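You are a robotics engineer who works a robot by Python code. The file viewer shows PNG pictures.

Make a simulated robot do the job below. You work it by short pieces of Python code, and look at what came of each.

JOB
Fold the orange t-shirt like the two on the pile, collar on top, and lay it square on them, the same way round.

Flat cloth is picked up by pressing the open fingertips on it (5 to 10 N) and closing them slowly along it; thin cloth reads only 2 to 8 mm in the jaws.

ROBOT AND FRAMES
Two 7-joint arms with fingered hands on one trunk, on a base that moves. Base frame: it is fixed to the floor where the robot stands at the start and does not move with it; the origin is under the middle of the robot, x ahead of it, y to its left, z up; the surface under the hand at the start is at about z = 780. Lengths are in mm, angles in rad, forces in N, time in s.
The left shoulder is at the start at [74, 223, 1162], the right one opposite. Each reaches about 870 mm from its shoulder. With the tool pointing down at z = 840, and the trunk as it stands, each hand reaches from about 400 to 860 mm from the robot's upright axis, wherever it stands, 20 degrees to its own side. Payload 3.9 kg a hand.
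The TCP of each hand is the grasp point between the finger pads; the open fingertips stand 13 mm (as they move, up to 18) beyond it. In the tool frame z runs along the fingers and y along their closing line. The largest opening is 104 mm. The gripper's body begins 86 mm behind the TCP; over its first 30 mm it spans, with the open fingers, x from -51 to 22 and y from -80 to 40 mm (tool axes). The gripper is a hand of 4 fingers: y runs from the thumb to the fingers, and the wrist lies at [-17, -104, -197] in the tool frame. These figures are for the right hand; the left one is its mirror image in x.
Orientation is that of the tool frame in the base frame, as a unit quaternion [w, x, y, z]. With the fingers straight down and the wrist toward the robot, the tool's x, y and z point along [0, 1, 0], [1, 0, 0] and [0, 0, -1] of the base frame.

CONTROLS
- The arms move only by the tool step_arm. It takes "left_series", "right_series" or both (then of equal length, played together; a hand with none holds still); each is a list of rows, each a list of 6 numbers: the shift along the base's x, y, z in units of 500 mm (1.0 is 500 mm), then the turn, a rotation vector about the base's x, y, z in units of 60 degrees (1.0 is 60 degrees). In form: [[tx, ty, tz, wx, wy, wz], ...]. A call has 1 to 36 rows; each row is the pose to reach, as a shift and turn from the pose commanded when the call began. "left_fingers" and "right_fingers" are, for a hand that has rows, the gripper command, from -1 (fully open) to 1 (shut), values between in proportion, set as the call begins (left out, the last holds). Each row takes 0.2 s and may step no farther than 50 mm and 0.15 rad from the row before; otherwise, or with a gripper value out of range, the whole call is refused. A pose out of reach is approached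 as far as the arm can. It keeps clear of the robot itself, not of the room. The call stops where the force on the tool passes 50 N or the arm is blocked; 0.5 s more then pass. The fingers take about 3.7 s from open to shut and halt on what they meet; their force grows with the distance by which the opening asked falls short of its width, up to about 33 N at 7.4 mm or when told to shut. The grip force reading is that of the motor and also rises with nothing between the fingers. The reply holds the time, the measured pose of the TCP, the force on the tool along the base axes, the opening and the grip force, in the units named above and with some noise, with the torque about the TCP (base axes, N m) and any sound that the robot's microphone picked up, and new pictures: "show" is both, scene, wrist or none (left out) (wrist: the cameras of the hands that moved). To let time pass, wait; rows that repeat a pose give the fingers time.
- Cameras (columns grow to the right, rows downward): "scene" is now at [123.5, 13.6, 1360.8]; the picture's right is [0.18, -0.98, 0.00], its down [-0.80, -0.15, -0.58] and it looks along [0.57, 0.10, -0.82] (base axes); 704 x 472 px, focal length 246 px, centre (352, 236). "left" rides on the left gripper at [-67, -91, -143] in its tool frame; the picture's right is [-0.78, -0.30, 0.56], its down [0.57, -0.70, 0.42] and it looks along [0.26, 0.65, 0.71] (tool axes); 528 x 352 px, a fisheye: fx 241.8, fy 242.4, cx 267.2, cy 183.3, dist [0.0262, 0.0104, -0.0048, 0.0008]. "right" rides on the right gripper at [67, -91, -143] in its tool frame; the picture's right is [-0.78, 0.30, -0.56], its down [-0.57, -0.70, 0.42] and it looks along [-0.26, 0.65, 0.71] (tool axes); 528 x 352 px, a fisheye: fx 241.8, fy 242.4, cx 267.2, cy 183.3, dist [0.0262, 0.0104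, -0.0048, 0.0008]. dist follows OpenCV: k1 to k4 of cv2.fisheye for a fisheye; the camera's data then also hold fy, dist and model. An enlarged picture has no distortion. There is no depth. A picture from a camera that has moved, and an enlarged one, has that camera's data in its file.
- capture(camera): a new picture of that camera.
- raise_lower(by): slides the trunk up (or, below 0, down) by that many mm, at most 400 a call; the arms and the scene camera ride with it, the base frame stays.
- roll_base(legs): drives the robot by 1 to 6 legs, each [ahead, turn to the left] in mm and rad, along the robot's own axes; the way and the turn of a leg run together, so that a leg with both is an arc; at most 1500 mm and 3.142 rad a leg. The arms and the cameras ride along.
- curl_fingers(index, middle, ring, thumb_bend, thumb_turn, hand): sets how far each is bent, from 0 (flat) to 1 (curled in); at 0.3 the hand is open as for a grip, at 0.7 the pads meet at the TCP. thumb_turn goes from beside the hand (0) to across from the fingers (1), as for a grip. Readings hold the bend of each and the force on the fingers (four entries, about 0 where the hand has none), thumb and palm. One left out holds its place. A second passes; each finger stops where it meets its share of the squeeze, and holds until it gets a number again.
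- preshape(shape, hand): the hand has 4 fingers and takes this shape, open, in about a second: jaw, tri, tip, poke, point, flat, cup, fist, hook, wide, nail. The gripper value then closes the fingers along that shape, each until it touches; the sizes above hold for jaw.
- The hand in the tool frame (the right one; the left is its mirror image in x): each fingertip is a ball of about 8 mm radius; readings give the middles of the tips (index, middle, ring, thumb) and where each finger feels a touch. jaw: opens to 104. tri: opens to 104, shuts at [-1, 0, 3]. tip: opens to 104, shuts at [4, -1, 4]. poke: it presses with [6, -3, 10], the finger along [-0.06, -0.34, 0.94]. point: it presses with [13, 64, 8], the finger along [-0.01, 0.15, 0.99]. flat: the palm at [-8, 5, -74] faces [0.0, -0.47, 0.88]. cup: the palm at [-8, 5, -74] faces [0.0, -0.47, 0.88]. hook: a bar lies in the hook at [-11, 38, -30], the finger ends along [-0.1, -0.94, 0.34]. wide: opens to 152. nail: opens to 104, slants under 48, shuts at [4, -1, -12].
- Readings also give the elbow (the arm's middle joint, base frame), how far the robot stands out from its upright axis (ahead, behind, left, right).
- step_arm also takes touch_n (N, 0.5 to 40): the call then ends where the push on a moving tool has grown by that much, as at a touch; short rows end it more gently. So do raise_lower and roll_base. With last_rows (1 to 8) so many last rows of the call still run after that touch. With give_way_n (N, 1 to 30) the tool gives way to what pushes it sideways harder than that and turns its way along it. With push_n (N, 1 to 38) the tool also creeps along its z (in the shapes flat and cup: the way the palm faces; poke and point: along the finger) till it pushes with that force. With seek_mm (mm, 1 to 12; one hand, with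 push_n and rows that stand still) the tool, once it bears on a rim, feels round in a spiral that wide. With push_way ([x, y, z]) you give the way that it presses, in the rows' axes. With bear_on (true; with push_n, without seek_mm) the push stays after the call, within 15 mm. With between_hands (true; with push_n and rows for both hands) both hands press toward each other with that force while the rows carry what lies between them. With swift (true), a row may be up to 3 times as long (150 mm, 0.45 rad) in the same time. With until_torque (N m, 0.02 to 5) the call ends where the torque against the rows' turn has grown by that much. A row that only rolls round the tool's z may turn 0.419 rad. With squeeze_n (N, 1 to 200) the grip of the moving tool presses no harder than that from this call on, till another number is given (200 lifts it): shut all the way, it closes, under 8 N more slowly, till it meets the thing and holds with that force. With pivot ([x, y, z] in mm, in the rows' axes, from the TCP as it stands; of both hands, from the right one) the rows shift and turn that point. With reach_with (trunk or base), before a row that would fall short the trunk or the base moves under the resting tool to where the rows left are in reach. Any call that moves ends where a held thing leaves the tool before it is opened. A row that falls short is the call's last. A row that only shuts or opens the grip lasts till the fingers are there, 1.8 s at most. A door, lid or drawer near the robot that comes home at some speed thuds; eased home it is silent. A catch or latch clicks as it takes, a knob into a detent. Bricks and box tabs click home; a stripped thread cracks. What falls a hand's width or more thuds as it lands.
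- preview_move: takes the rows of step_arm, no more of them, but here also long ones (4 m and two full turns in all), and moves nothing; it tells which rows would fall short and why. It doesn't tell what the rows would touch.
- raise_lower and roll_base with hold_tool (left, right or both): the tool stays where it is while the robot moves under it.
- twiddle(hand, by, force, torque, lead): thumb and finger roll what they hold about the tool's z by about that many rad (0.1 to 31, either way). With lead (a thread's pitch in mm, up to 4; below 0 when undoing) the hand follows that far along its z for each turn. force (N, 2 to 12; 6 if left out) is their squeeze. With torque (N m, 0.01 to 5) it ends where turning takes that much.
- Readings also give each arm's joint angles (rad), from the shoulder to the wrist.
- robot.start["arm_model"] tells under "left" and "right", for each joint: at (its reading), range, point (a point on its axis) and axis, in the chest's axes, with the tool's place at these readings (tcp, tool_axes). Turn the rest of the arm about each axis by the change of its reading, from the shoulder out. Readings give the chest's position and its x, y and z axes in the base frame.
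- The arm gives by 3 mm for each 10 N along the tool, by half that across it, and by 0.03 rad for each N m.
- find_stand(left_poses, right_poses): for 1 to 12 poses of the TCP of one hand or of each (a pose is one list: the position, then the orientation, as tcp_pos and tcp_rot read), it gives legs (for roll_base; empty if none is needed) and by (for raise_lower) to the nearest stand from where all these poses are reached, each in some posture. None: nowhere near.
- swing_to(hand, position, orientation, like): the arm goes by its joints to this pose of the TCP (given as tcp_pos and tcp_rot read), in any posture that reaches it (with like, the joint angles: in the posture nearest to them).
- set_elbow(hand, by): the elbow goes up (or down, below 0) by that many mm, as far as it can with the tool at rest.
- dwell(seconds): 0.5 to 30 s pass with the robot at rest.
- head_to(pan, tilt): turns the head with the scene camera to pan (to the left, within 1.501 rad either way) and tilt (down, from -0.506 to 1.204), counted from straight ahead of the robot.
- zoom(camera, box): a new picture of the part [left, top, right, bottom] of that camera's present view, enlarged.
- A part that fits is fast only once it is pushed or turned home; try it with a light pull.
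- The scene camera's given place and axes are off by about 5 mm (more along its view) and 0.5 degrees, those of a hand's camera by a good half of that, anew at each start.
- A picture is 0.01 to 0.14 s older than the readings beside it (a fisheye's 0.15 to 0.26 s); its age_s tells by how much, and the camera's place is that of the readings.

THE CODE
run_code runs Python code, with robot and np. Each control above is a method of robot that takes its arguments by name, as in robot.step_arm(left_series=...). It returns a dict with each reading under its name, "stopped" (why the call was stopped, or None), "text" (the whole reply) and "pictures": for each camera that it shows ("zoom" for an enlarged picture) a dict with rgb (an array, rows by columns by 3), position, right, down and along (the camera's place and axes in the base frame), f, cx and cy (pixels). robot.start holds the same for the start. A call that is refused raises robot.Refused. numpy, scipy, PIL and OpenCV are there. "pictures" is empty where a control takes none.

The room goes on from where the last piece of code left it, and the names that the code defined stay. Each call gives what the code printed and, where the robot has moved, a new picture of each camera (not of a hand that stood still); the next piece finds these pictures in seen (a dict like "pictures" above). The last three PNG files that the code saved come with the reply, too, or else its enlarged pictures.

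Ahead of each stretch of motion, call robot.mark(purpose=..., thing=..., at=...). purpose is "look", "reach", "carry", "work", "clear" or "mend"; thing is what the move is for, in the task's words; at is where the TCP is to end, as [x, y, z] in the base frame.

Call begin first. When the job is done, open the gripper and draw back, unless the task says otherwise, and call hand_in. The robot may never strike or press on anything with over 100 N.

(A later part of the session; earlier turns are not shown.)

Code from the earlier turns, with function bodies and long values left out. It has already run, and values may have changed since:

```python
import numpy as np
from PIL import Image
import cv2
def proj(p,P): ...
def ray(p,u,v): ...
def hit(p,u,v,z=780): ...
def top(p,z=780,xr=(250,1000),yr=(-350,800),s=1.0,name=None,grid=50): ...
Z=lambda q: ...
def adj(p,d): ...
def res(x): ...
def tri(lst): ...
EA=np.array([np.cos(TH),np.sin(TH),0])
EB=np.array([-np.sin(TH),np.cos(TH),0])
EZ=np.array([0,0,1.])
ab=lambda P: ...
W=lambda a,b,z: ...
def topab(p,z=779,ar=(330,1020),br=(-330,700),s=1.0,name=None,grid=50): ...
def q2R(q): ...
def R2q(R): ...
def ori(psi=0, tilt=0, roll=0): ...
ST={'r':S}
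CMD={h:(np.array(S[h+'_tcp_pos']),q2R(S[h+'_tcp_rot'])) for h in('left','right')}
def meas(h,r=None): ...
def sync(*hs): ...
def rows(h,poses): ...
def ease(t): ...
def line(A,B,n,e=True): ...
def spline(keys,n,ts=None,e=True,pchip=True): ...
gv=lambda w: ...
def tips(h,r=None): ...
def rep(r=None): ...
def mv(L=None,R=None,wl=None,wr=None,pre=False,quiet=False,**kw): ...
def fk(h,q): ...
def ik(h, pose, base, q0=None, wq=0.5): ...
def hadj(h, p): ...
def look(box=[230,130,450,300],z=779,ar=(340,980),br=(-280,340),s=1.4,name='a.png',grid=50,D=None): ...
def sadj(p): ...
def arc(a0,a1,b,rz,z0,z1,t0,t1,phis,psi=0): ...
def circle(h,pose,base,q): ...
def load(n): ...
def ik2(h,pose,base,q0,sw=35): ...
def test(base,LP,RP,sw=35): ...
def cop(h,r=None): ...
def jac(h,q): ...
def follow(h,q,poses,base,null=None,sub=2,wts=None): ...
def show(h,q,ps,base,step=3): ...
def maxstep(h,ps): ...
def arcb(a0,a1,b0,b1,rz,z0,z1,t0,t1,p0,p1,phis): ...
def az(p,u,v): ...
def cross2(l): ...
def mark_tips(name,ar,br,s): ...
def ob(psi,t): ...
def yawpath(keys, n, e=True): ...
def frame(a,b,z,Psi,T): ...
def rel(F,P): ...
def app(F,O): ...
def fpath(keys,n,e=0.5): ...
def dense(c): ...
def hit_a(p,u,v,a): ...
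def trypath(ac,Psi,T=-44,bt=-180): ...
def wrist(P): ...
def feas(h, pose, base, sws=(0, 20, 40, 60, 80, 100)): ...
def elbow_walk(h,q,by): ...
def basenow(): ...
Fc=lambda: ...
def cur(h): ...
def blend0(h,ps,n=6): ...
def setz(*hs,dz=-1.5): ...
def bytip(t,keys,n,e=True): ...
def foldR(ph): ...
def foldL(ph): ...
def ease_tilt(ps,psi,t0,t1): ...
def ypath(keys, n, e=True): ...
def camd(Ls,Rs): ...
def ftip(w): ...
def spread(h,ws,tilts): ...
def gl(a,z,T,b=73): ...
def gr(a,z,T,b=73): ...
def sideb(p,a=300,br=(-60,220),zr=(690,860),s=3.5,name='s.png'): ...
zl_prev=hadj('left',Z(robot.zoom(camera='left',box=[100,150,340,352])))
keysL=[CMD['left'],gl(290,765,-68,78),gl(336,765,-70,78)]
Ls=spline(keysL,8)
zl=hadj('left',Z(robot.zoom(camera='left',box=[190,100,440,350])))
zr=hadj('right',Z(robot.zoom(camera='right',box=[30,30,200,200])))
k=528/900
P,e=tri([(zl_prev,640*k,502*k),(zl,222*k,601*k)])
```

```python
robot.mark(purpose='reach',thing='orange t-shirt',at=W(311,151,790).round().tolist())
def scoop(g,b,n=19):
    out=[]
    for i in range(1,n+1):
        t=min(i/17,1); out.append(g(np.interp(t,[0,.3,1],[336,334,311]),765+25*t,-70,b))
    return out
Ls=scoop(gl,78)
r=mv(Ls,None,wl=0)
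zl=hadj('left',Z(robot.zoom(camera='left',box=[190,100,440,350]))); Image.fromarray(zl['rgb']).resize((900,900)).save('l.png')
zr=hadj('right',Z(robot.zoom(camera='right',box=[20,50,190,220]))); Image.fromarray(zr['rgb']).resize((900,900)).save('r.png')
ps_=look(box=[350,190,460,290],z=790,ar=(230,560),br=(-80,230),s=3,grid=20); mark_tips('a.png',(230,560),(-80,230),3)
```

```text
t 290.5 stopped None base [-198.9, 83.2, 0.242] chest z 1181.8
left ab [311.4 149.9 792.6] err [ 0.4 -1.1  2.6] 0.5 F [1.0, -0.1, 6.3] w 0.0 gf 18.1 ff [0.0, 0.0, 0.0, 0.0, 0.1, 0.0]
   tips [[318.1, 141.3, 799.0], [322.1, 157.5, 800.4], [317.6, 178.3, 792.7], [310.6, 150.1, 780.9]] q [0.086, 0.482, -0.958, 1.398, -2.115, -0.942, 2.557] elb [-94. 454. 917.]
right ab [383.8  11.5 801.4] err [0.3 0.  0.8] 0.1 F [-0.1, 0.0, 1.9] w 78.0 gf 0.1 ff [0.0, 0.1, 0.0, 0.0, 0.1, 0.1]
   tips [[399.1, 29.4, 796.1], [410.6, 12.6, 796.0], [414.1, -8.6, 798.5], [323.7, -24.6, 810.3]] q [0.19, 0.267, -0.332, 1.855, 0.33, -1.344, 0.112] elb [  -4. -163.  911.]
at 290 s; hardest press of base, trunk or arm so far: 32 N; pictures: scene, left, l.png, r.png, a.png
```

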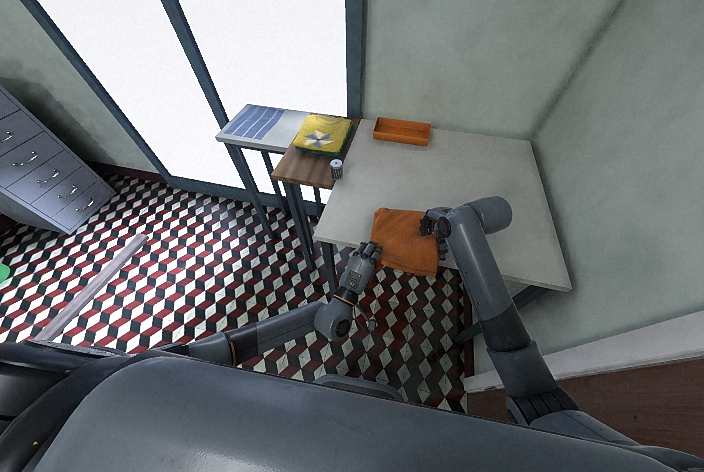

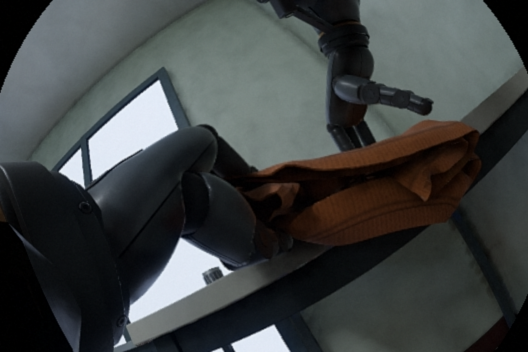

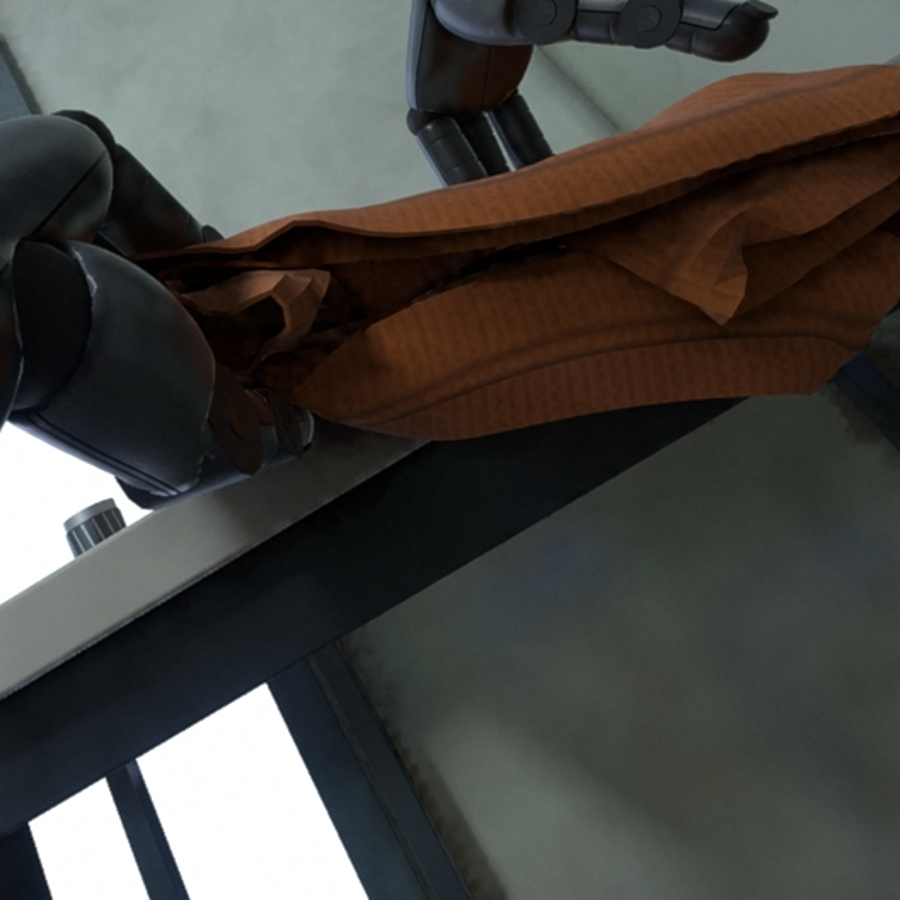

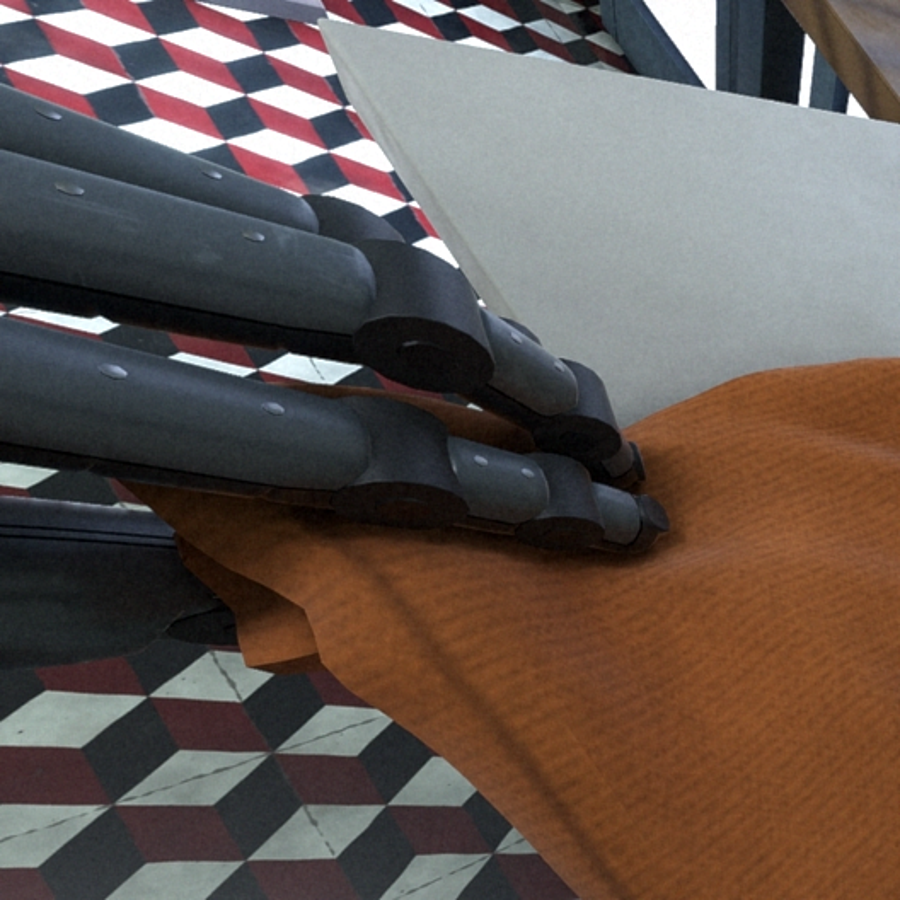

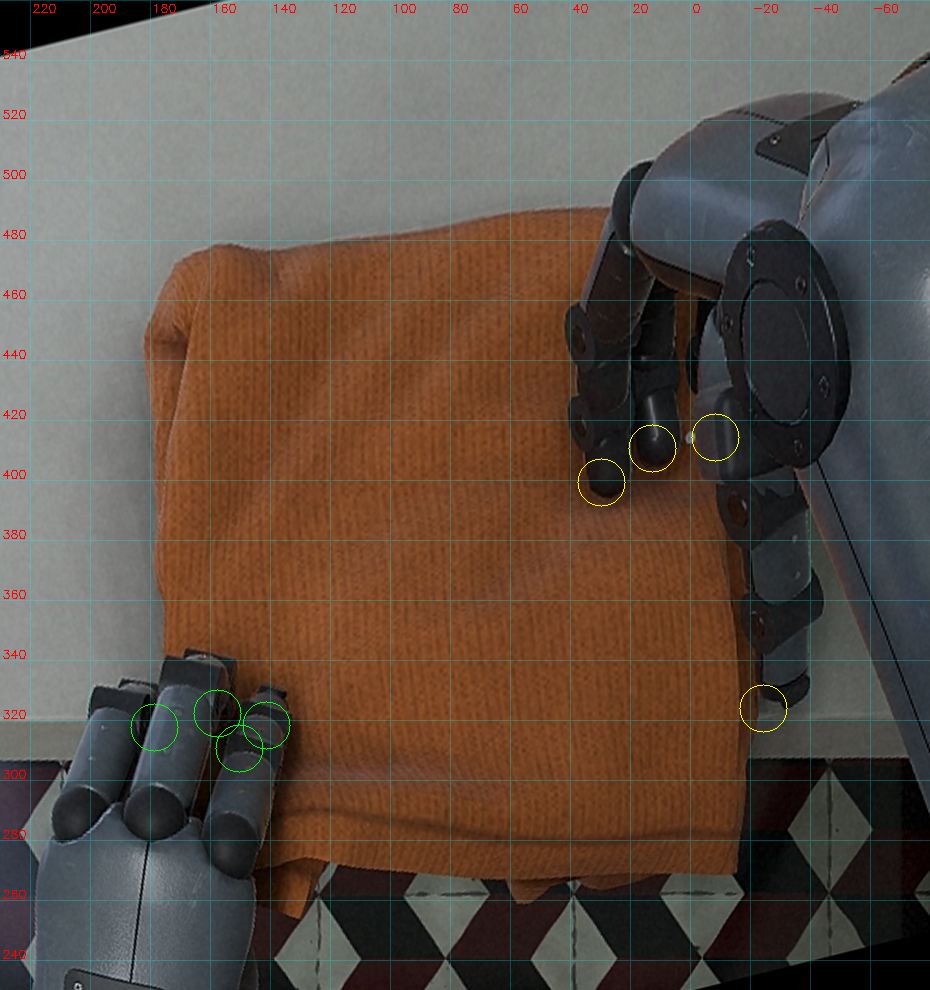

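```python
keysR=[CMD['right'],(W(376,8,838),ori(22,-5,-5)),gr(305,855,-34,76),gr(268,815,-56,76),gr(268,774,-64,76),gr(290,765,-68,76),gr(334,765,-70,76)]
Rs=spline(keysR,28); print(maxstep('right',Rs))
q2=show('right',ST['r']['right_joint angles'],Rs,basenow(),2)
print(camd([CMD['left']]*28,Rs))
for p,R in Rs[::2]+[Rs[-1]]: print('thumb',np.round(ab(p+R.apply([0,-60,1]))),'fing',np.round(ab(p+R.apply([0,60,4]))))
mv(None,Rs,pre=True)
zl=hadj('left',Z(robot.zoom(camera='left',box=[235,170,335,270]))); Image.fromarray(zl['rgb']).resize((900,900)).save('l.png')
```

```text
(np.float64(15.2), 0.082)
  r 0 [383.  11. 806.] [ 0.18  0.27 -0.32  1.87  0.33 -1.34  0.11] elb [  -8. -164.  910.] wr [ 310.  -56. 1006.] 0.0
  r 2 [381.  10. 822.] [ 0.15  0.26 -0.31  1.94  0.32 -1.33  0.13] elb [ -17. -165.  908.] wr [ 298.  -62. 1017.] 0.0
  r 4 [377.   8. 837.] [ 0.1   0.25 -0.3   2.01  0.28 -1.28  0.15] elb [ -33. -165.  904.] wr [ 280.  -68. 1023.] 0.0
  r 6 [368.   6. 843.] [-0.    0.23 -0.3   2.09  0.21 -1.18  0.18] elb [ -64. -162.  898.] wr [ 252.  -72. 1017.] 0.0
  r 8 [350.   5. 849.] [-0.15  0.18 -0.33  2.17  0.07 -1.03  0.22] elb [-111. -151.  895.] wr [ 210.  -72. 1004.] 0.0
  r 10 [328.   4. 853.] [-0.34  0.11 -0.38  2.23 -0.11 -0.81  0.25] elb [-169. -131.  901.] wr [162. -67. 985.] 0.0
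  r 12 [307.   3. 855.] [-0.52  0.04 -0.43  2.25 -0.25 -0.53  0.26] elb [-220. -108.  917.] wr [121. -63. 959.] 0.0
  r 14 [288.   3. 848.] [-0.66 -0.   -0.44  2.2  -0.31 -0.21  0.22] elb [-257.  -92.  936.] wr [ 88. -63. 921.] 0.0
  r 16 [272.   3. 829.] [-0.74 -0.04 -0.42  2.08 -0.32  0.13  0.15] elb [-274.  -78.  949.] wr [ 63. -63. 870.] 0.0
  r 18 [268.   3. 807.] [-0.73 -0.07 -0.38  1.93 -0.29  0.37  0.09] elb [-268.  -73.  945.] wr [ 55. -63. 823.] 0.0
  r 20 [268.   3. 778.] [-0.66 -0.08 -0.34  1.76 -0.24  0.57  0.04] elb [-253.  -72.  936.] wr [ 55. -63. 776.] 0.0
  r 22 [282.   3. 766.] [-0.57 -0.08 -0.3   1.62 -0.21  0.69  0.01] elb [-229.  -74.  923.] wr [ 70. -63. 748.] 0.0
  r 24 [306.   3. 765.] [-0.48 -0.09 -0.28  1.55 -0.19  0.72 -0.01] elb [-206.  -75.  913.] wr [ 94. -63. 740.] 0.0
  r 26 [326.   3. 765.] [-0.42 -0.09 -0.25  1.5  -0.17  0.72 -0.01] elb [-187.  -76.  907.] wr [115. -63. 737.] 0.0
  r 27 [334.   3. 765.] [-0.39 -0.09 -0.25  1.49 -0.16  0.71 -0.01] elb [-180.  -76.  905.] wr [123. -63. 737.] 0.0
  min elbow b -165 max err 0.0 min j2 -0.09 min j6 -1.34
[269, 272, 275, 277, 277, 273, 267, 258, 248, 236, 224, 212, 201, 188, 173, 156, 141, 128, 117, 108, 104, 102, 99, 96, 95, 96, 97, 99]
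thumb [329. -15. 808.] fing [437.  37. 800.]
thumb [327. -15. 821.] fing [436.  35. 818.]
thumb [322. -14. 831.] fing [432.  32. 837.]
thumb [312. -13. 832.] fing [424.  27. 850.]
thumb [295.  -9. 831.] fing [407.  20. 863.]
thumb [274.  -5. 827.] fing [383.  13. 875.]
thumb [257.  -2. 821.] fing [359.   9. 884.]
thumb [244.  -2. 807.] fing [335.   9. 885.]
thumb [235.  -2. 782.] fing [312.   9. 873.]
thumb [237.  -2. 756.] fing [303.   9. 855.]
thumb [242.  -2. 725.] fing [299.   9. 830.]
thumb [260.  -2. 710.] fing [309.   9. 819.]
thumb [285.  -2. 709.] fing [331.   9. 819.]
thumb [306.  -2. 709.] fing [350.   9. 820.]
thumb [314.  -2. 708.] fing [358.   9. 820.]
every row is in reach
right fingertips at the last pose, as now bent (base frame): [[337.0, 71.0, 784.0], [344.0, 52.0, 788.0], [347.0, 32.0, 782.0], [306.0, 41.0, 701.0]]
at 290 s; hardest press of base, trunk or arm so far: 32 N; pictures: scene, l.png
```

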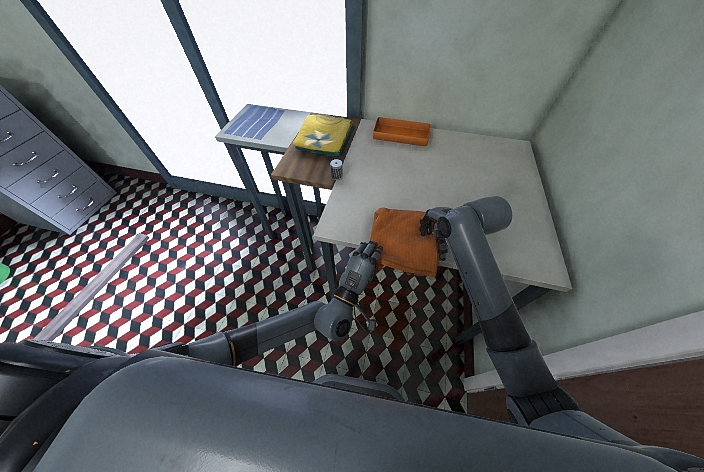

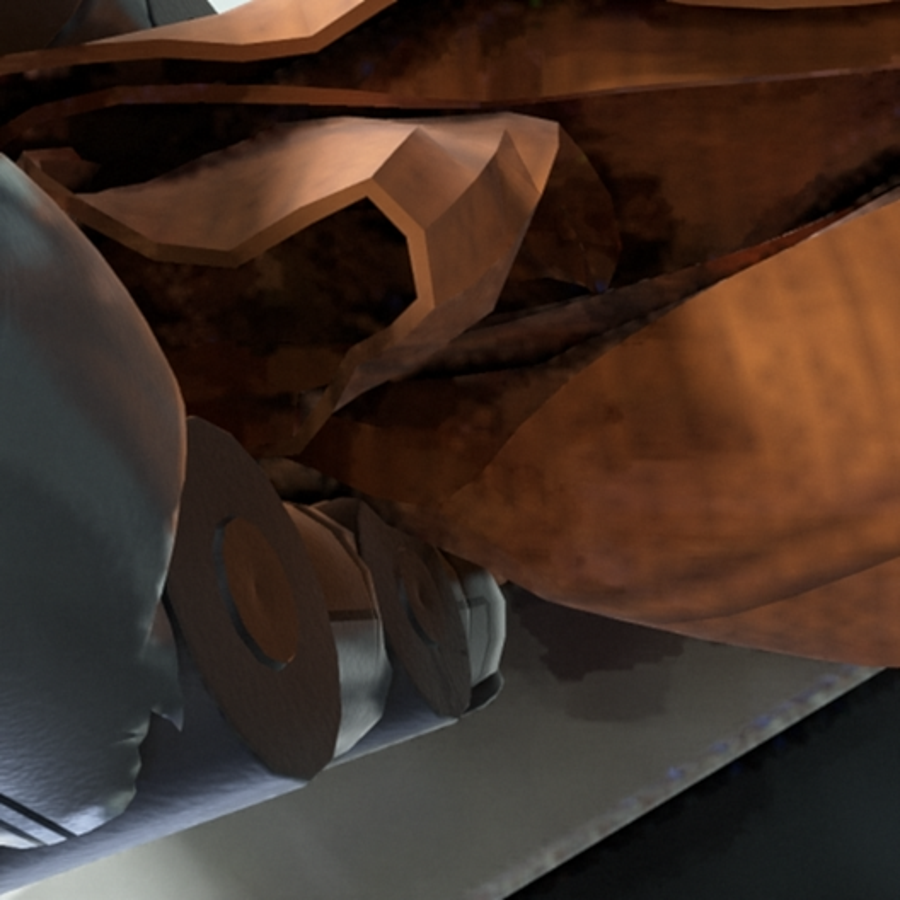

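```python
robot.mark(purpose='reach',thing='orange t-shirt',at=W(311,4,793).round().tolist())
keysR=[CMD['right'],(W(376,8,838),ori(22,-5,-5)),gr(305,855,-34,77),gr(268,815,-56,77),gr(268,774,-64,77),gr(290,765,-68,77),gr(336,765,-70,77)]
Rs=spline(keysR,26)
Lh=line(CMD['left'],gl(311,794,-70,77),3)
r=mv(Lh,Rs[:3],quiet=True); print(r['stopped'])
r=mv(None,Rs[3:21],wr=104,quiet=True); print(r['stopped'])
if not r['stopped']: r=mv(None,Rs[21:],touch_n=6)
zr=hadj('right',Z(robot.zoom(camera='right',box=[90,100,340,350]))); Image.fromarray(zr['rgb']).resize((900,900)).save('r.png')
zl=hadj('left',Z(robot.zoom(camera='left',box=[340,70,528,258]))); Image.fromarray(zl['rgb']).resize((900,900)).save('l.png')
sideb(zr,a=305,br=(-60,190),zr=(680,840),s=4)
```

```text
None
None
t 298.5 stopped None base [-198.9, 83.2, 0.242] chest z 1182.0
left ab [311.6 149.4 794.8] err [ 0.6 -0.6  0.8] 0.2 F [0.2, 0.2, 4.1] w 0.0 gf 18.2 ff [0.1, 0.1, 0.0, 0.0, 0.0, 0.0]
   tips [[318.3, 140.8, 801.2], [322.0, 158.5, 801.8], [317.7, 177.8, 795.0], [310.6, 149.6, 783.1]] q [0.082, 0.485, -0.956, 1.414, -2.108, -0.93, 2.541] elb [-95. 454. 917.]
right ab [336.5   4.  765.5] err [0.5 0.  0.5] 0.1 F [-0.2, -0.4, -0.1] w 103.9 gf 0.1 ff [0.0, 0.1, 0.1, 0.1, 0.0, 0.0]
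   tips [[356.6, 22.1, 819.9], [362.1, -0.5, 819.5], [364.9, -25.3, 821.0], [316.3, -0.9, 708.8]] q [-0.358, 0.113, -0.422, 1.571, 0.267, 0.677, -0.291] elb [-174. -130.  903.]
at 299 s; hardest press of base, trunk or arm so far: 32 N; pictures: scene, right, r.png, l.png, s.png
```

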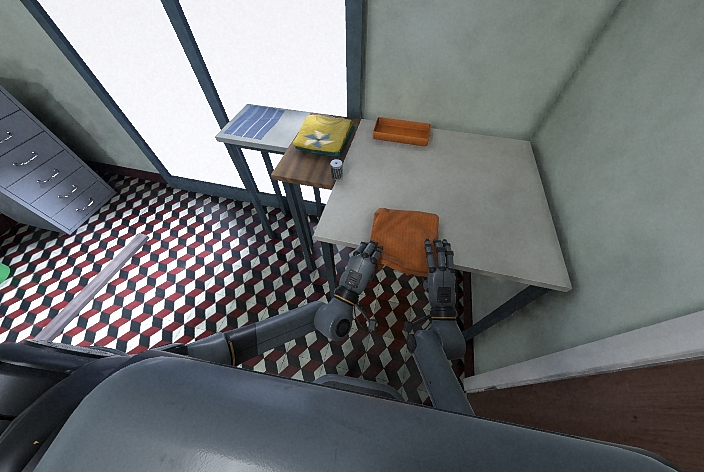

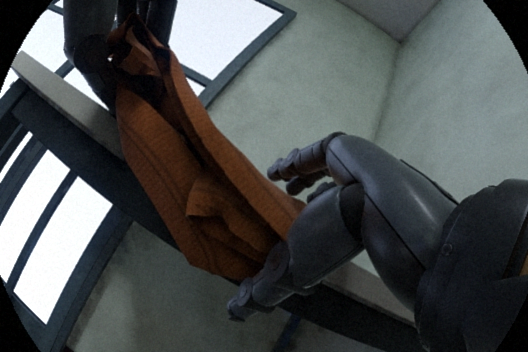

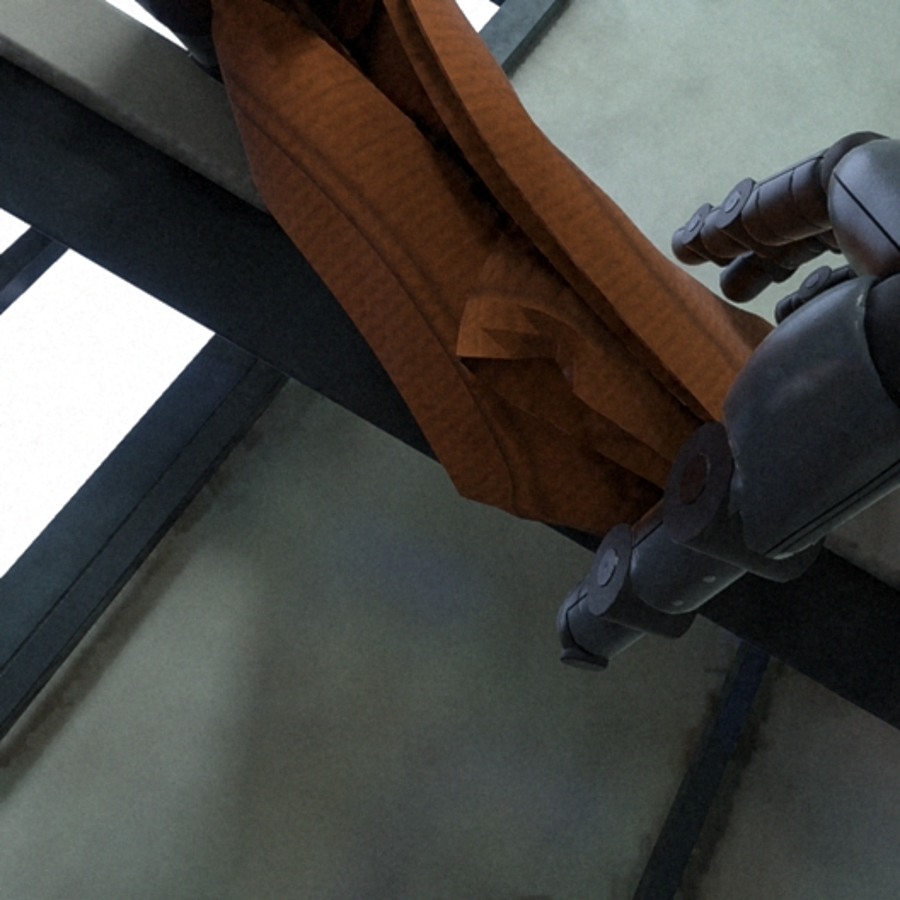

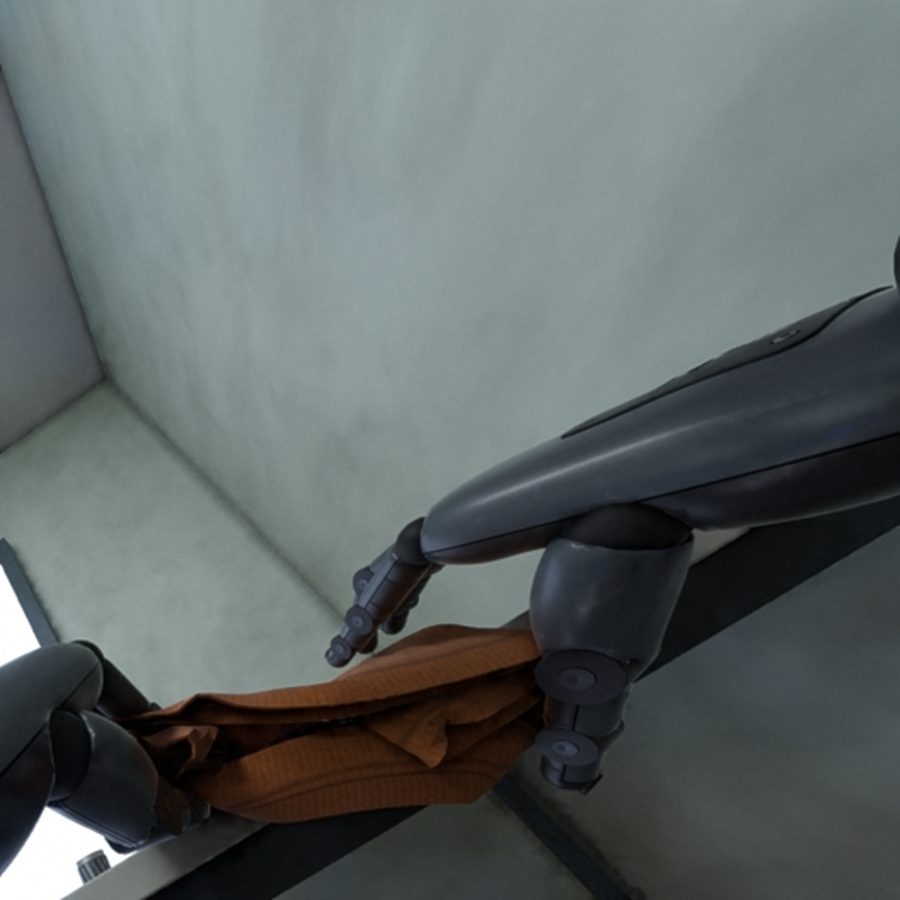

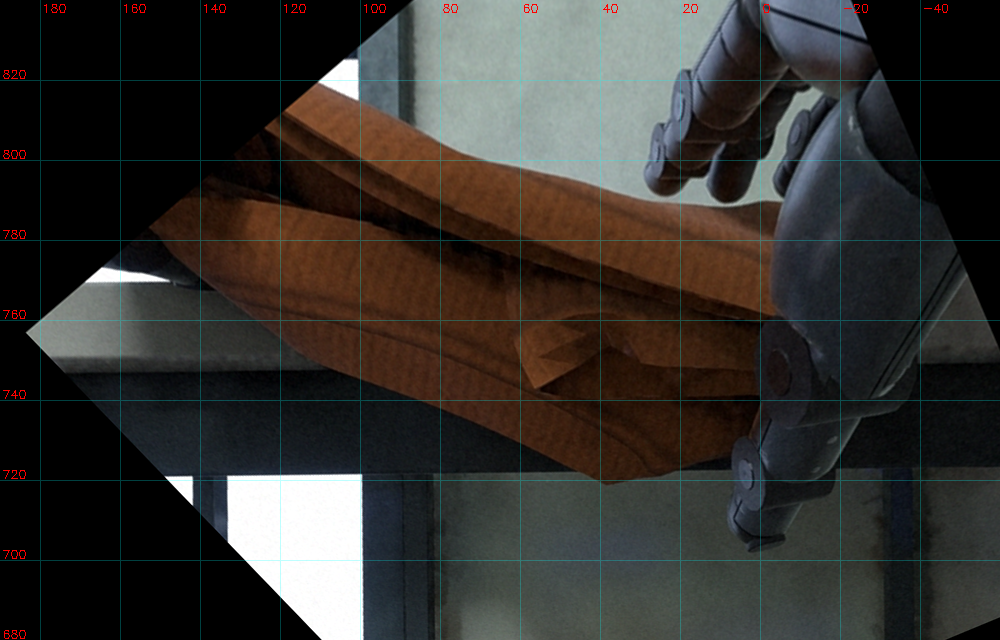

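```python
ps_=look(box=[350,190,470,300],z=790,ar=(230,560),br=(-80,230),s=3,grid=20); mark_tips('a.png',(230,560),(-80,230),3)
zl=hadj('left',Z(robot.zoom(camera='left',box=[400,90,510,200]))); Image.fromarray(zl['rgb']).resize((900,900)).save('l.png')
```

```text
at 299 s; hardest press of base, trunk or arm so far: 32 N; pictures: a.png, l.png
```

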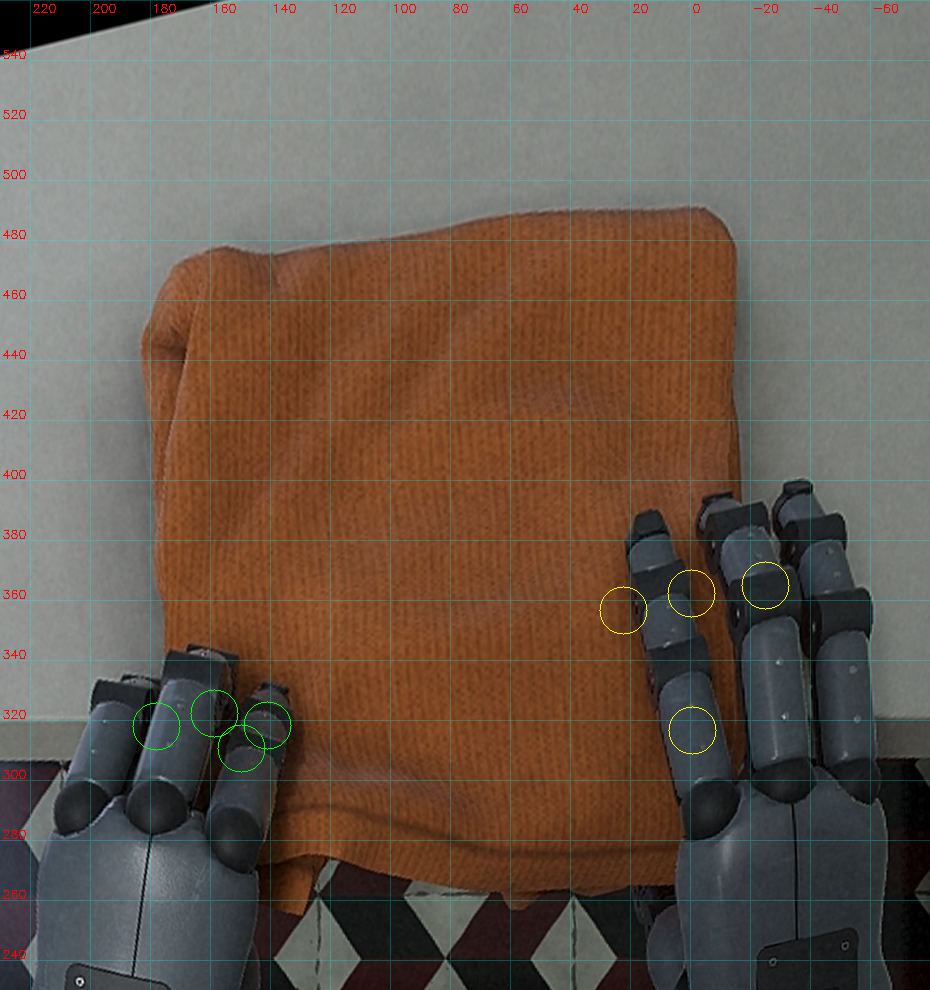

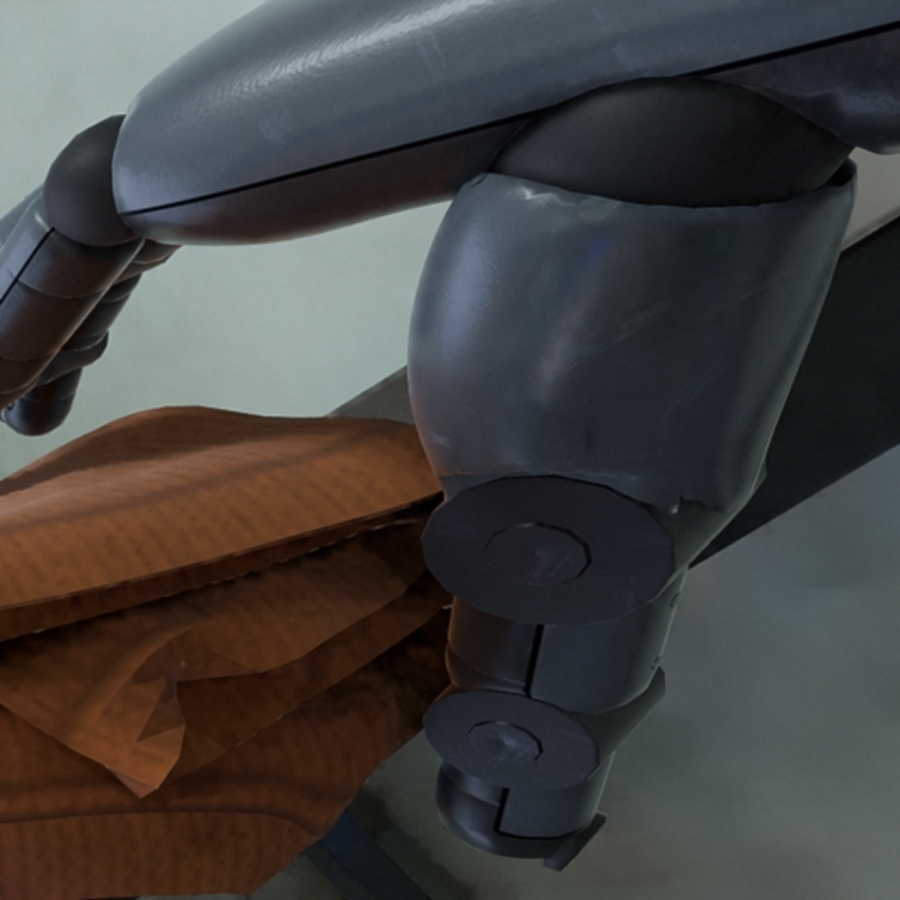

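```python
Rs=[]
for i in range(1,20):
    t=min(i/17,1); Rs.append(gr(np.interp(t,[0,.3,1],[336,334,311]),765+27*t,-70,np.interp(t,[0,.25],[77,84])))
r=mv(None,Rs,wr=0)
zr=hadj('right',Z(robot.zoom(camera='right',box=[90,60,340,310]))); Image.fromarray(zr['rgb']).resize((900,900)).save('r.png')
zl=hadj('left',Z(robot.zoom(camera='left',box=[240,60,500,320]))); Image.fromarray(zl['rgb']).resize((900,900)).save('l.png')
ps_=look(box=[350,190,470,300],z=790,ar=(230,560),br=(-80,230),s=3,grid=20); mark_tips('a.png',(230,560),(-80,230),3)
```

```text
t 303.0 stopped None base [-198.9, 83.2, 0.242] chest z 1181.5
left ab [311.4 149.4 794.9] err [ 0.4 -0.6  0.9] 0.2 F [0.2, 0.1, 4.0] w 0.0 gf 17.7 ff [0.0, 0.0, 0.0, 0.0, 0.0, 0.0]
   tips [[318.1, 140.8, 801.3], [321.8, 158.5, 801.9], [317.5, 177.8, 795.1], [310.4, 149.6, 783.2]] q [0.08, 0.485, -0.955, 1.417, -2.107, -0.929, 2.539] elb [-95. 454. 917.]
right ab [311.9  11.4 793.8] err [0.9 0.4 1.8] 0.4 F [0.9, 0.0, 2.8] w 0.0 gf 17.7 ff [0.0, 0.1, 0.0, 0.0, 0.0, 0.0]
   tips [[315.8, 19.5, 795.9], [320.5, 1.8, 796.6], [317.4, -17.1, 793.7], [309.1, 11.0, 778.9]] q [-0.44, 0.215, -0.513, 1.773, 0.45, 0.632, -0.466] elb [-200. -156.  913.]
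at 303 s; hardest press of base, trunk or arm so far: 32 N; pictures: scene, right, r.png, l.png, a.png
```

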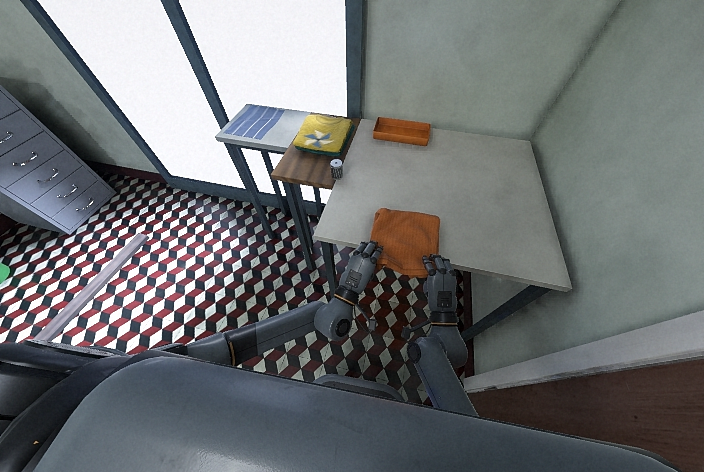

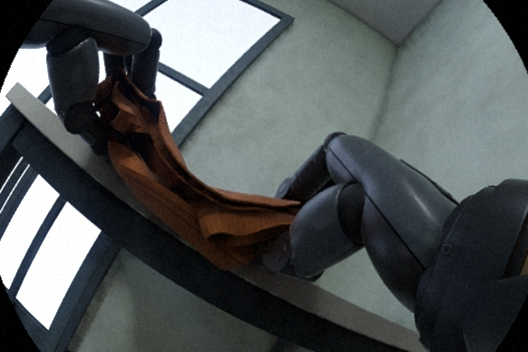

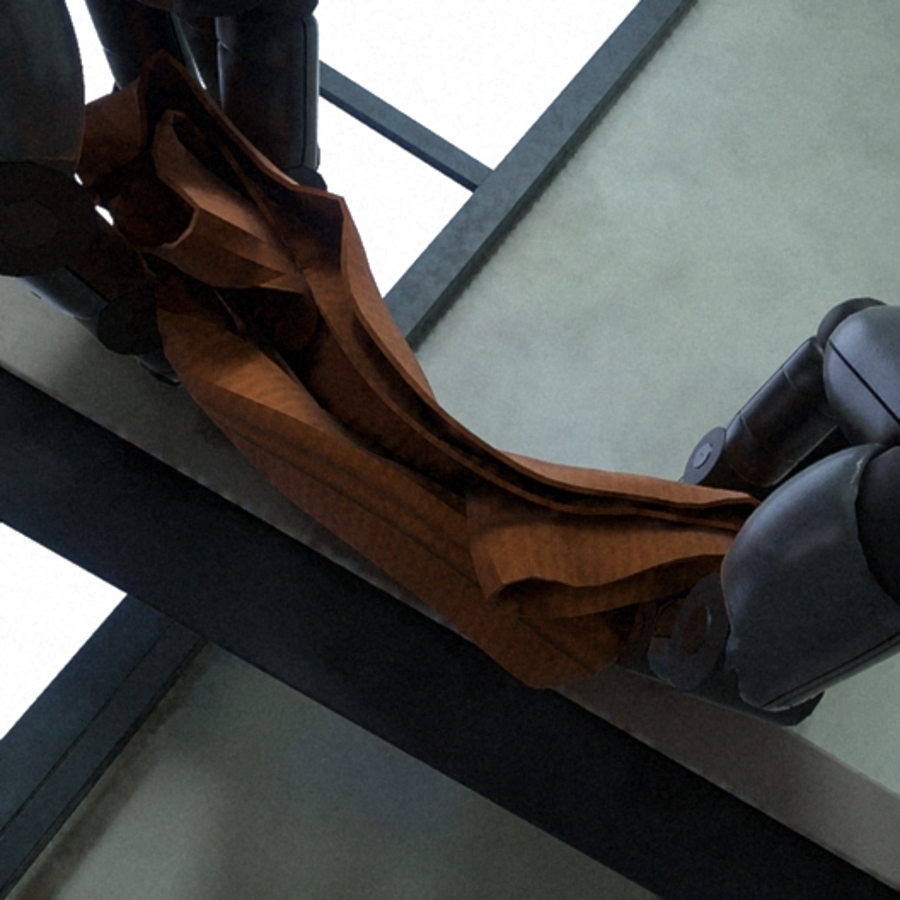

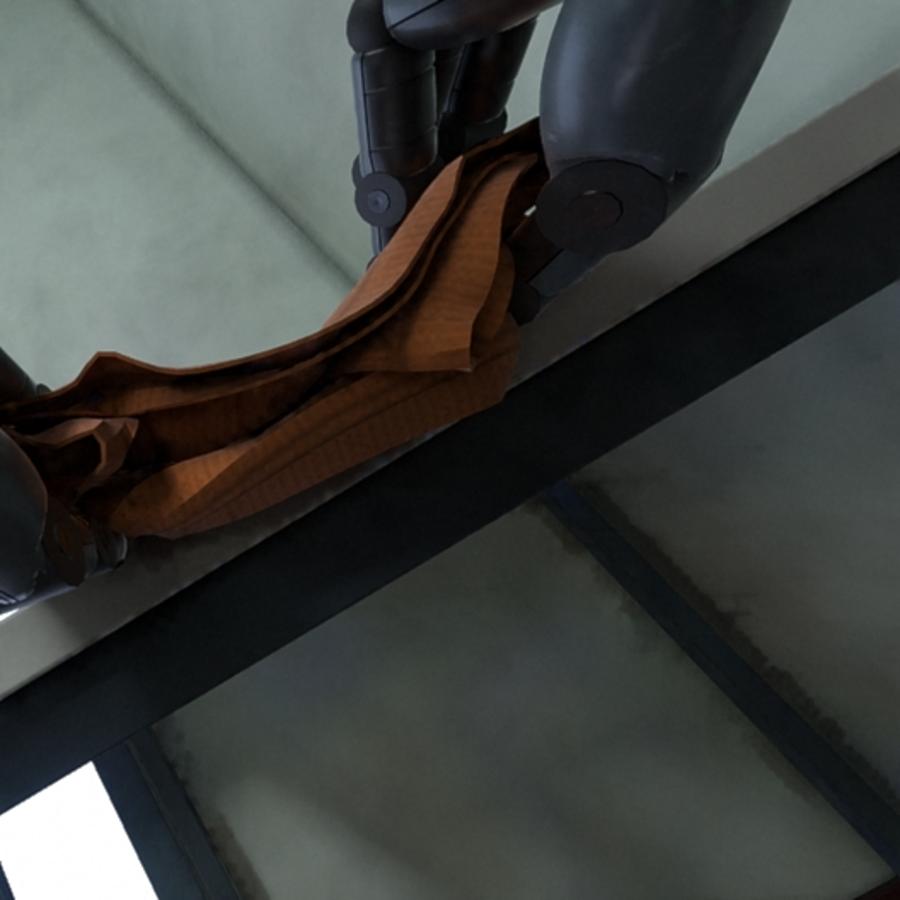

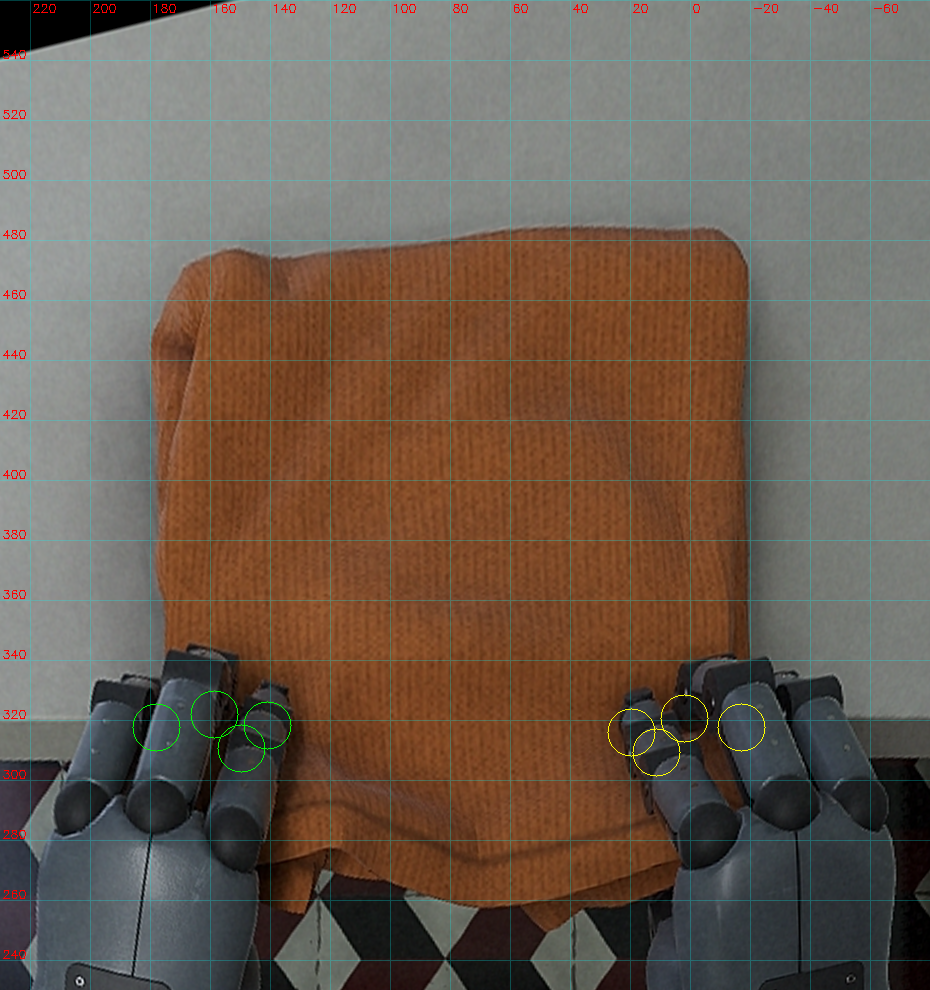

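```python
Fg=frame(311,80.5,794,0,-70)
OL=rel(Fg,(W(311,150.5,794),CMD['left'][1])); OR=rel(Fg,(W(311,10.5,794),CMD['right'][1]))
qL=ST['r']['left_joint angles']; qR=ST['r']['right_joint angles']; B=basenow(); print(B)
keys=[(311,80.5,794,0,-70),(318,80,850,0,-55),(350,79,930,3,-28),(385,76,1025,11,-4)]
Ls,Rs=fpath(keys,22); print(maxstep('left',Ls),maxstep('right',Rs),camd(Ls,Rs))
q1=show('left',qL,Ls,B,3); q2=show('right',qR,Rs,B,3)
def drive(B,legs,n=20):
    a,b,h=B[0],B[1],np.radians(B[2]); out=[(a,b,h)]
    for d,t in legs:
        for i in range(n):
            h+=t/n/2; a+=d/n*np.cos(h); b+=d/n*np.sin(h); h+=t/n/2; out.append((a,b,h))
    return np.array(out)
def clear(tr,pts):
    m=1e9
    for a,b,h in tr:
        for p in pts:
            x=(p[0]-a)*np.cos(h)+(p[1]-b)*np.sin(h); y=-(p[0]-a)*np.sin(h)+(p[1]-b)*np.cos(h)
            m=min(m,np.hypot(max(abs(x)-120,0),max(abs(y)-90,0))-120)
    return m
from scipy.optimize import fsolve
LEG=[(345,311),(345,345),(385,345),(385,311)]
for d1,d3 in[(100,250),(150,300),(100,350),(200,380)]:
    def f(v):
        tr=drive(B,[(d1,v[0]),(v[1],0),(d3,np.radians(-6-B[2])-v[0])]); return tr[-1,:2]-[215,605]
    v=fsolve(f,[1.1,300]); legs=[(d1,v[0]),(v[1],0),(d3,np.radians(-6-B[2])-v[0])]; tr=drive(B,legs)
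    print(np.round(legs,3).tolist(),'clear leg',round(clear(tr,LEG)),'slipper',round(clear(tr,[(-133,930)])))
```

```text
(np.float64(-181.63544369510183), np.float64(111.02889530966023), np.float64(4.306923544372379), np.float64(1181.5))
(np.float64(13.1), 0.075) (np.float64(13.7), 0.075) [85, 85, 85, 85, 85, 85, 85, 85, 85, 85, 85, 85, 85, 85, 85, 85, 85, 85, 85, 85, 85, 85]
  l 0 [311. 150. 801.] [ 0.06  0.5  -0.94  1.47 -2.07 -0.88  2.5 ] elb [-101.  458.  918.] wr [ 99. 217. 779.] 0.0
  l 3 [315. 150. 830.] [-0.01  0.51 -0.86  1.66 -1.9  -0.68  2.3 ] elb [-123.  462.  918.] wr [101. 216. 835.] 0.0
  l 6 [321. 150. 864.] [-0.16  0.36 -0.72  1.84 -1.48 -0.42  1.74] elb [-162.  420.  905.] wr [113. 216. 908.] 0.0
  l 9 [335. 149. 900.] [-0.03  0.35 -0.81  2.04 -0.71 -0.74  1.07] elb [-123.  418.  902.] wr [139. 211. 987.] 0.0
  l 12 [348. 149. 936.] [ 0.17  0.3  -0.77  2.13 -0.34 -1.13  0.88] elb [-61. 407. 907.] wr [ 173.  205. 1062.] 0.0
  l 15 [359. 148. 972.] [ 0.34  0.2  -0.68  2.12 -0.15 -1.44  0.82] elb [ -8. 378. 918.] wr [ 204.  198. 1126.] 0.0
  l 18 [ 367.  146. 1003.] [ 0.49  0.1  -0.59  2.06 -0.04 -1.66  0.82] elb [ 34. 351. 937.] wr [ 231.  192. 1175.] 0.0
  l 21 [ 372.  145. 1025.] [ 0.59  0.05 -0.53  2.01  0.01 -1.79  0.83] elb [ 59. 333. 954.] wr [ 249.  188. 1206.] 0.0
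  l 21 [ 372.  145. 1025.] [ 0.59  0.05 -0.53  2.01  0.01 -1.79  0.83] elb [ 59. 333. 954.] wr [ 249.  188. 1206.] 0.0
  min elbow b 333 max err 0.0 min j2 0.05 min j6 -1.79
  r 0 [311.  10. 801.] [-0.47  0.2  -0.5   1.83  0.45  0.55 -0.48] elb [-207. -153.  916.] wr [ 99. -56. 779.] 0.0
  r 3 [315.  10. 830.] [-0.56  0.1  -0.43  2.04  0.45  0.24 -0.53] elb [-231. -123.  922.] wr [101. -56. 835.] 0.0
  r 6 [322.  10. 864.] [-0.61 -0.16 -0.37  2.22  0.34 -0.21 -0.55] elb [-235.  -51.  930.] wr [113. -57. 908.] 0.0
  r 9 [338.   9. 900.] [-0.49 -0.39 -0.32  2.31  0.08 -0.69 -0.44] elb [-191.   10.  932.] wr [145. -62. 987.] 2.1
  r 12 [357.   9. 936.] [-0.18 -0.39 -0.22  2.31 -0.09 -1.12 -0.21] elb [-117.    8.  915.] wr [ 189.  -67. 1062.] 0.5
  r 15 [373.   8. 972.] [ 0.16 -0.37 -0.06  2.24 -0.1  -1.49 -0.13] elb [-35.   6. 919.] wr [ 233.  -73. 1126.] 0.0
  r 18 [ 388.    8. 1003.] [ 0.42 -0.3   0.07  2.14 -0.05 -1.73 -0.09] elb [ 30.  -2. 938.] wr [ 273.  -77. 1175.] 0.0
  r 21 [ 398.    7. 1025.] [ 0.58 -0.25  0.14  2.05  0.   -1.87 -0.06] elb [ 69.  -8. 957.] wr [ 301.  -79. 1206.] 0.0
  r 21 [ 398.    7. 1025.] [ 0.58 -0.25  0.14  2.05  0.   -1.87 -0.06] elb [ 69.  -8. 957.] wr [ 301.  -79. 1206.] 0.0
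  min elbow b -153 max err 2.6 min j2 -0.39 min j6 -1.87
[[100.0, 1.127], [338.85, 0.0], [250.0, -1.307]] clear leg 39 slipper 185
[[150.0, 1.245], [254.36, 0.0], [300.0, -1.425]] clear leg 39 slipper 182
[[100.0, 1.251], [257.132, 0.0], [350.0, -1.431]] clear leg 39 slipper 178
[[200.0, 1.436], [143.725, 0.0], [380.0, -1.616]] clear leg 39 slipper 179
at 303 s; hardest press of base, trunk or arm so far: 32 N; pictures: none, as the robot has not moved
```

```python
robot.mark(purpose='carry',thing='orange t-shirt',at=W(858,470,845).round().tolist())
keys=[(311,80.5,794,0,-70),(330,80,850,0,-55),(385,80,925,2,-30),(425,78,985,7,-12),(430,77,1025,11,-8)]
Ls,Rs=fpath(keys,22); print(maxstep('left',Ls),maxstep('right',Rs))
q2=show('right',qR,Rs,B,3)
pv=mv(Ls,Rs,pre=True)
if 'every row is in reach' in pv['text']:
    r=mv(Ls[:13],Rs[:13])
    zr=hadj('right',Z(robot.zoom(camera='right',box=[40,30,360,350]))); Image.fromarray(zr['rgb']).resize((900,900)).save('r.png')
    zl=hadj('left',Z(robot.zoom(camera='left',box=[170,30,490,350]))); Image.fromarray(zl['rgb']).resize((900,900)).save('l.png')
    zs=sadj(Z(robot.zoom(camera='scene',box=[330,150,490,290]))); Image.fromarray(zs['rgb']).resize((1056,708)).save('s.png')
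```

```text
(np.float64(14.5), 0.07) (np.float64(15.2), 0.07)
  r 0 [313.  10. 801.] [-0.47  0.2  -0.5   1.83  0.45  0.55 -0.48] elb [-207. -153.  916.] wr [101. -56. 779.] 0.0
  r 3 [322.  10. 830.] [-0.54  0.09 -0.42  2.02  0.46  0.23 -0.53] elb [-225. -121.  920.] wr [109. -56. 836.] 0.0
  r 6 [338.  10. 864.] [-0.55 -0.18 -0.34  2.19  0.34 -0.22 -0.55] elb [-220.  -47.  924.] wr [129. -56. 907.] 0.0
  r 9 [365.  10. 898.] [-0.38 -0.39 -0.25  2.24  0.08 -0.67 -0.42] elb [-166.    8.  923.] wr [170. -61. 982.] 3.2
  r 12 [394.  10. 933.] [-0.06 -0.39 -0.13  2.19 -0.08 -1.06 -0.2 ] elb [-88.   8. 915.] wr [ 222.  -63. 1055.] 0.2
  r 15 [422.   9. 964.] [ 0.29 -0.33  0.04  2.07 -0.07 -1.41 -0.11] elb [ -1.  -2. 926.] wr [ 280.  -70. 1117.] 0.0
  r 18 [437.   8. 997.] [ 0.5  -0.25  0.13  1.98 -0.01 -1.62 -0.08] elb [ 53. -12. 946.] wr [ 316.  -76. 1164.] 0.0
  r 21 [ 443.    8. 1025.] [ 0.63 -0.21  0.18  1.92  0.05 -1.73 -0.07] elb [ 84. -17. 964.] wr [ 334.  -80. 1198.] 0.0
  r 21 [ 443.    8. 1025.] [ 0.63 -0.21  0.18  1.92  0.05 -1.73 -0.07] elb [ 84. -17. 964.] wr [ 334.  -80. 1198.] 0.0
  min elbow b -153 max err 3.2 min j2 -0.39 min j6 -1.73
every row is in reach
left fingertips at the last pose, as now bent (base frame): [[399.0, 207.0, 1022.0], [394.0, 224.0, 1019.0], [381.0, 240.0, 1020.0], [377.0, 208.0, 1021.0]]
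right fingertips at the last pose, as now bent (base frame): [[437.0, 90.0, 1023.0], [445.0, 74.0, 1019.0], [449.0, 56.0, 1020.0], [422.0, 75.0, 1020.0]]
t 306.7 stopped None base [-198.9, 83.2, 0.242] chest z 1182.2
left ab [389.1 149.1 932.4] err [ 1.2 -0.7 -0.3] 0.3 F [-0.8, 0.2, 0.7] w 0.0 gf 18.0 ff [0.0, 0.1, 0.0, 0.1, 0.0, 0.0]
   tips [[396.2, 141.1, 932.7], [400.2, 158.0, 930.0], [392.4, 177.8, 928.4], [379.5, 148.9, 924.3]] q [0.267, 0.321, -0.747, 2.014, -0.278, -1.054, 0.915] elb [-31. 414. 917.]
right ab [395.   10.5 932.8] err [1.3 0.5 0.1] 0.4 F [0.0, -0.3, -0.3] w 0.0 gf 17.8 ff [0.0, 0.0, 0.0, 0.1, 0.0, 0.0]
   tips [[398.2, 18.6, 931.8], [401.4, 1.4, 927.9], [400.1, -17.8, 928.9], [382.7, 8.6, 921.3]] q [-0.026, 0.244, -0.344, 2.201, -0.045, -0.981, 0.452] elb [ -71. -165.  899.]
at 307 s; hardest press of base, trunk or arm so far: 32 N; pictures: scene, right, left, r.png, l.png, s.png
```

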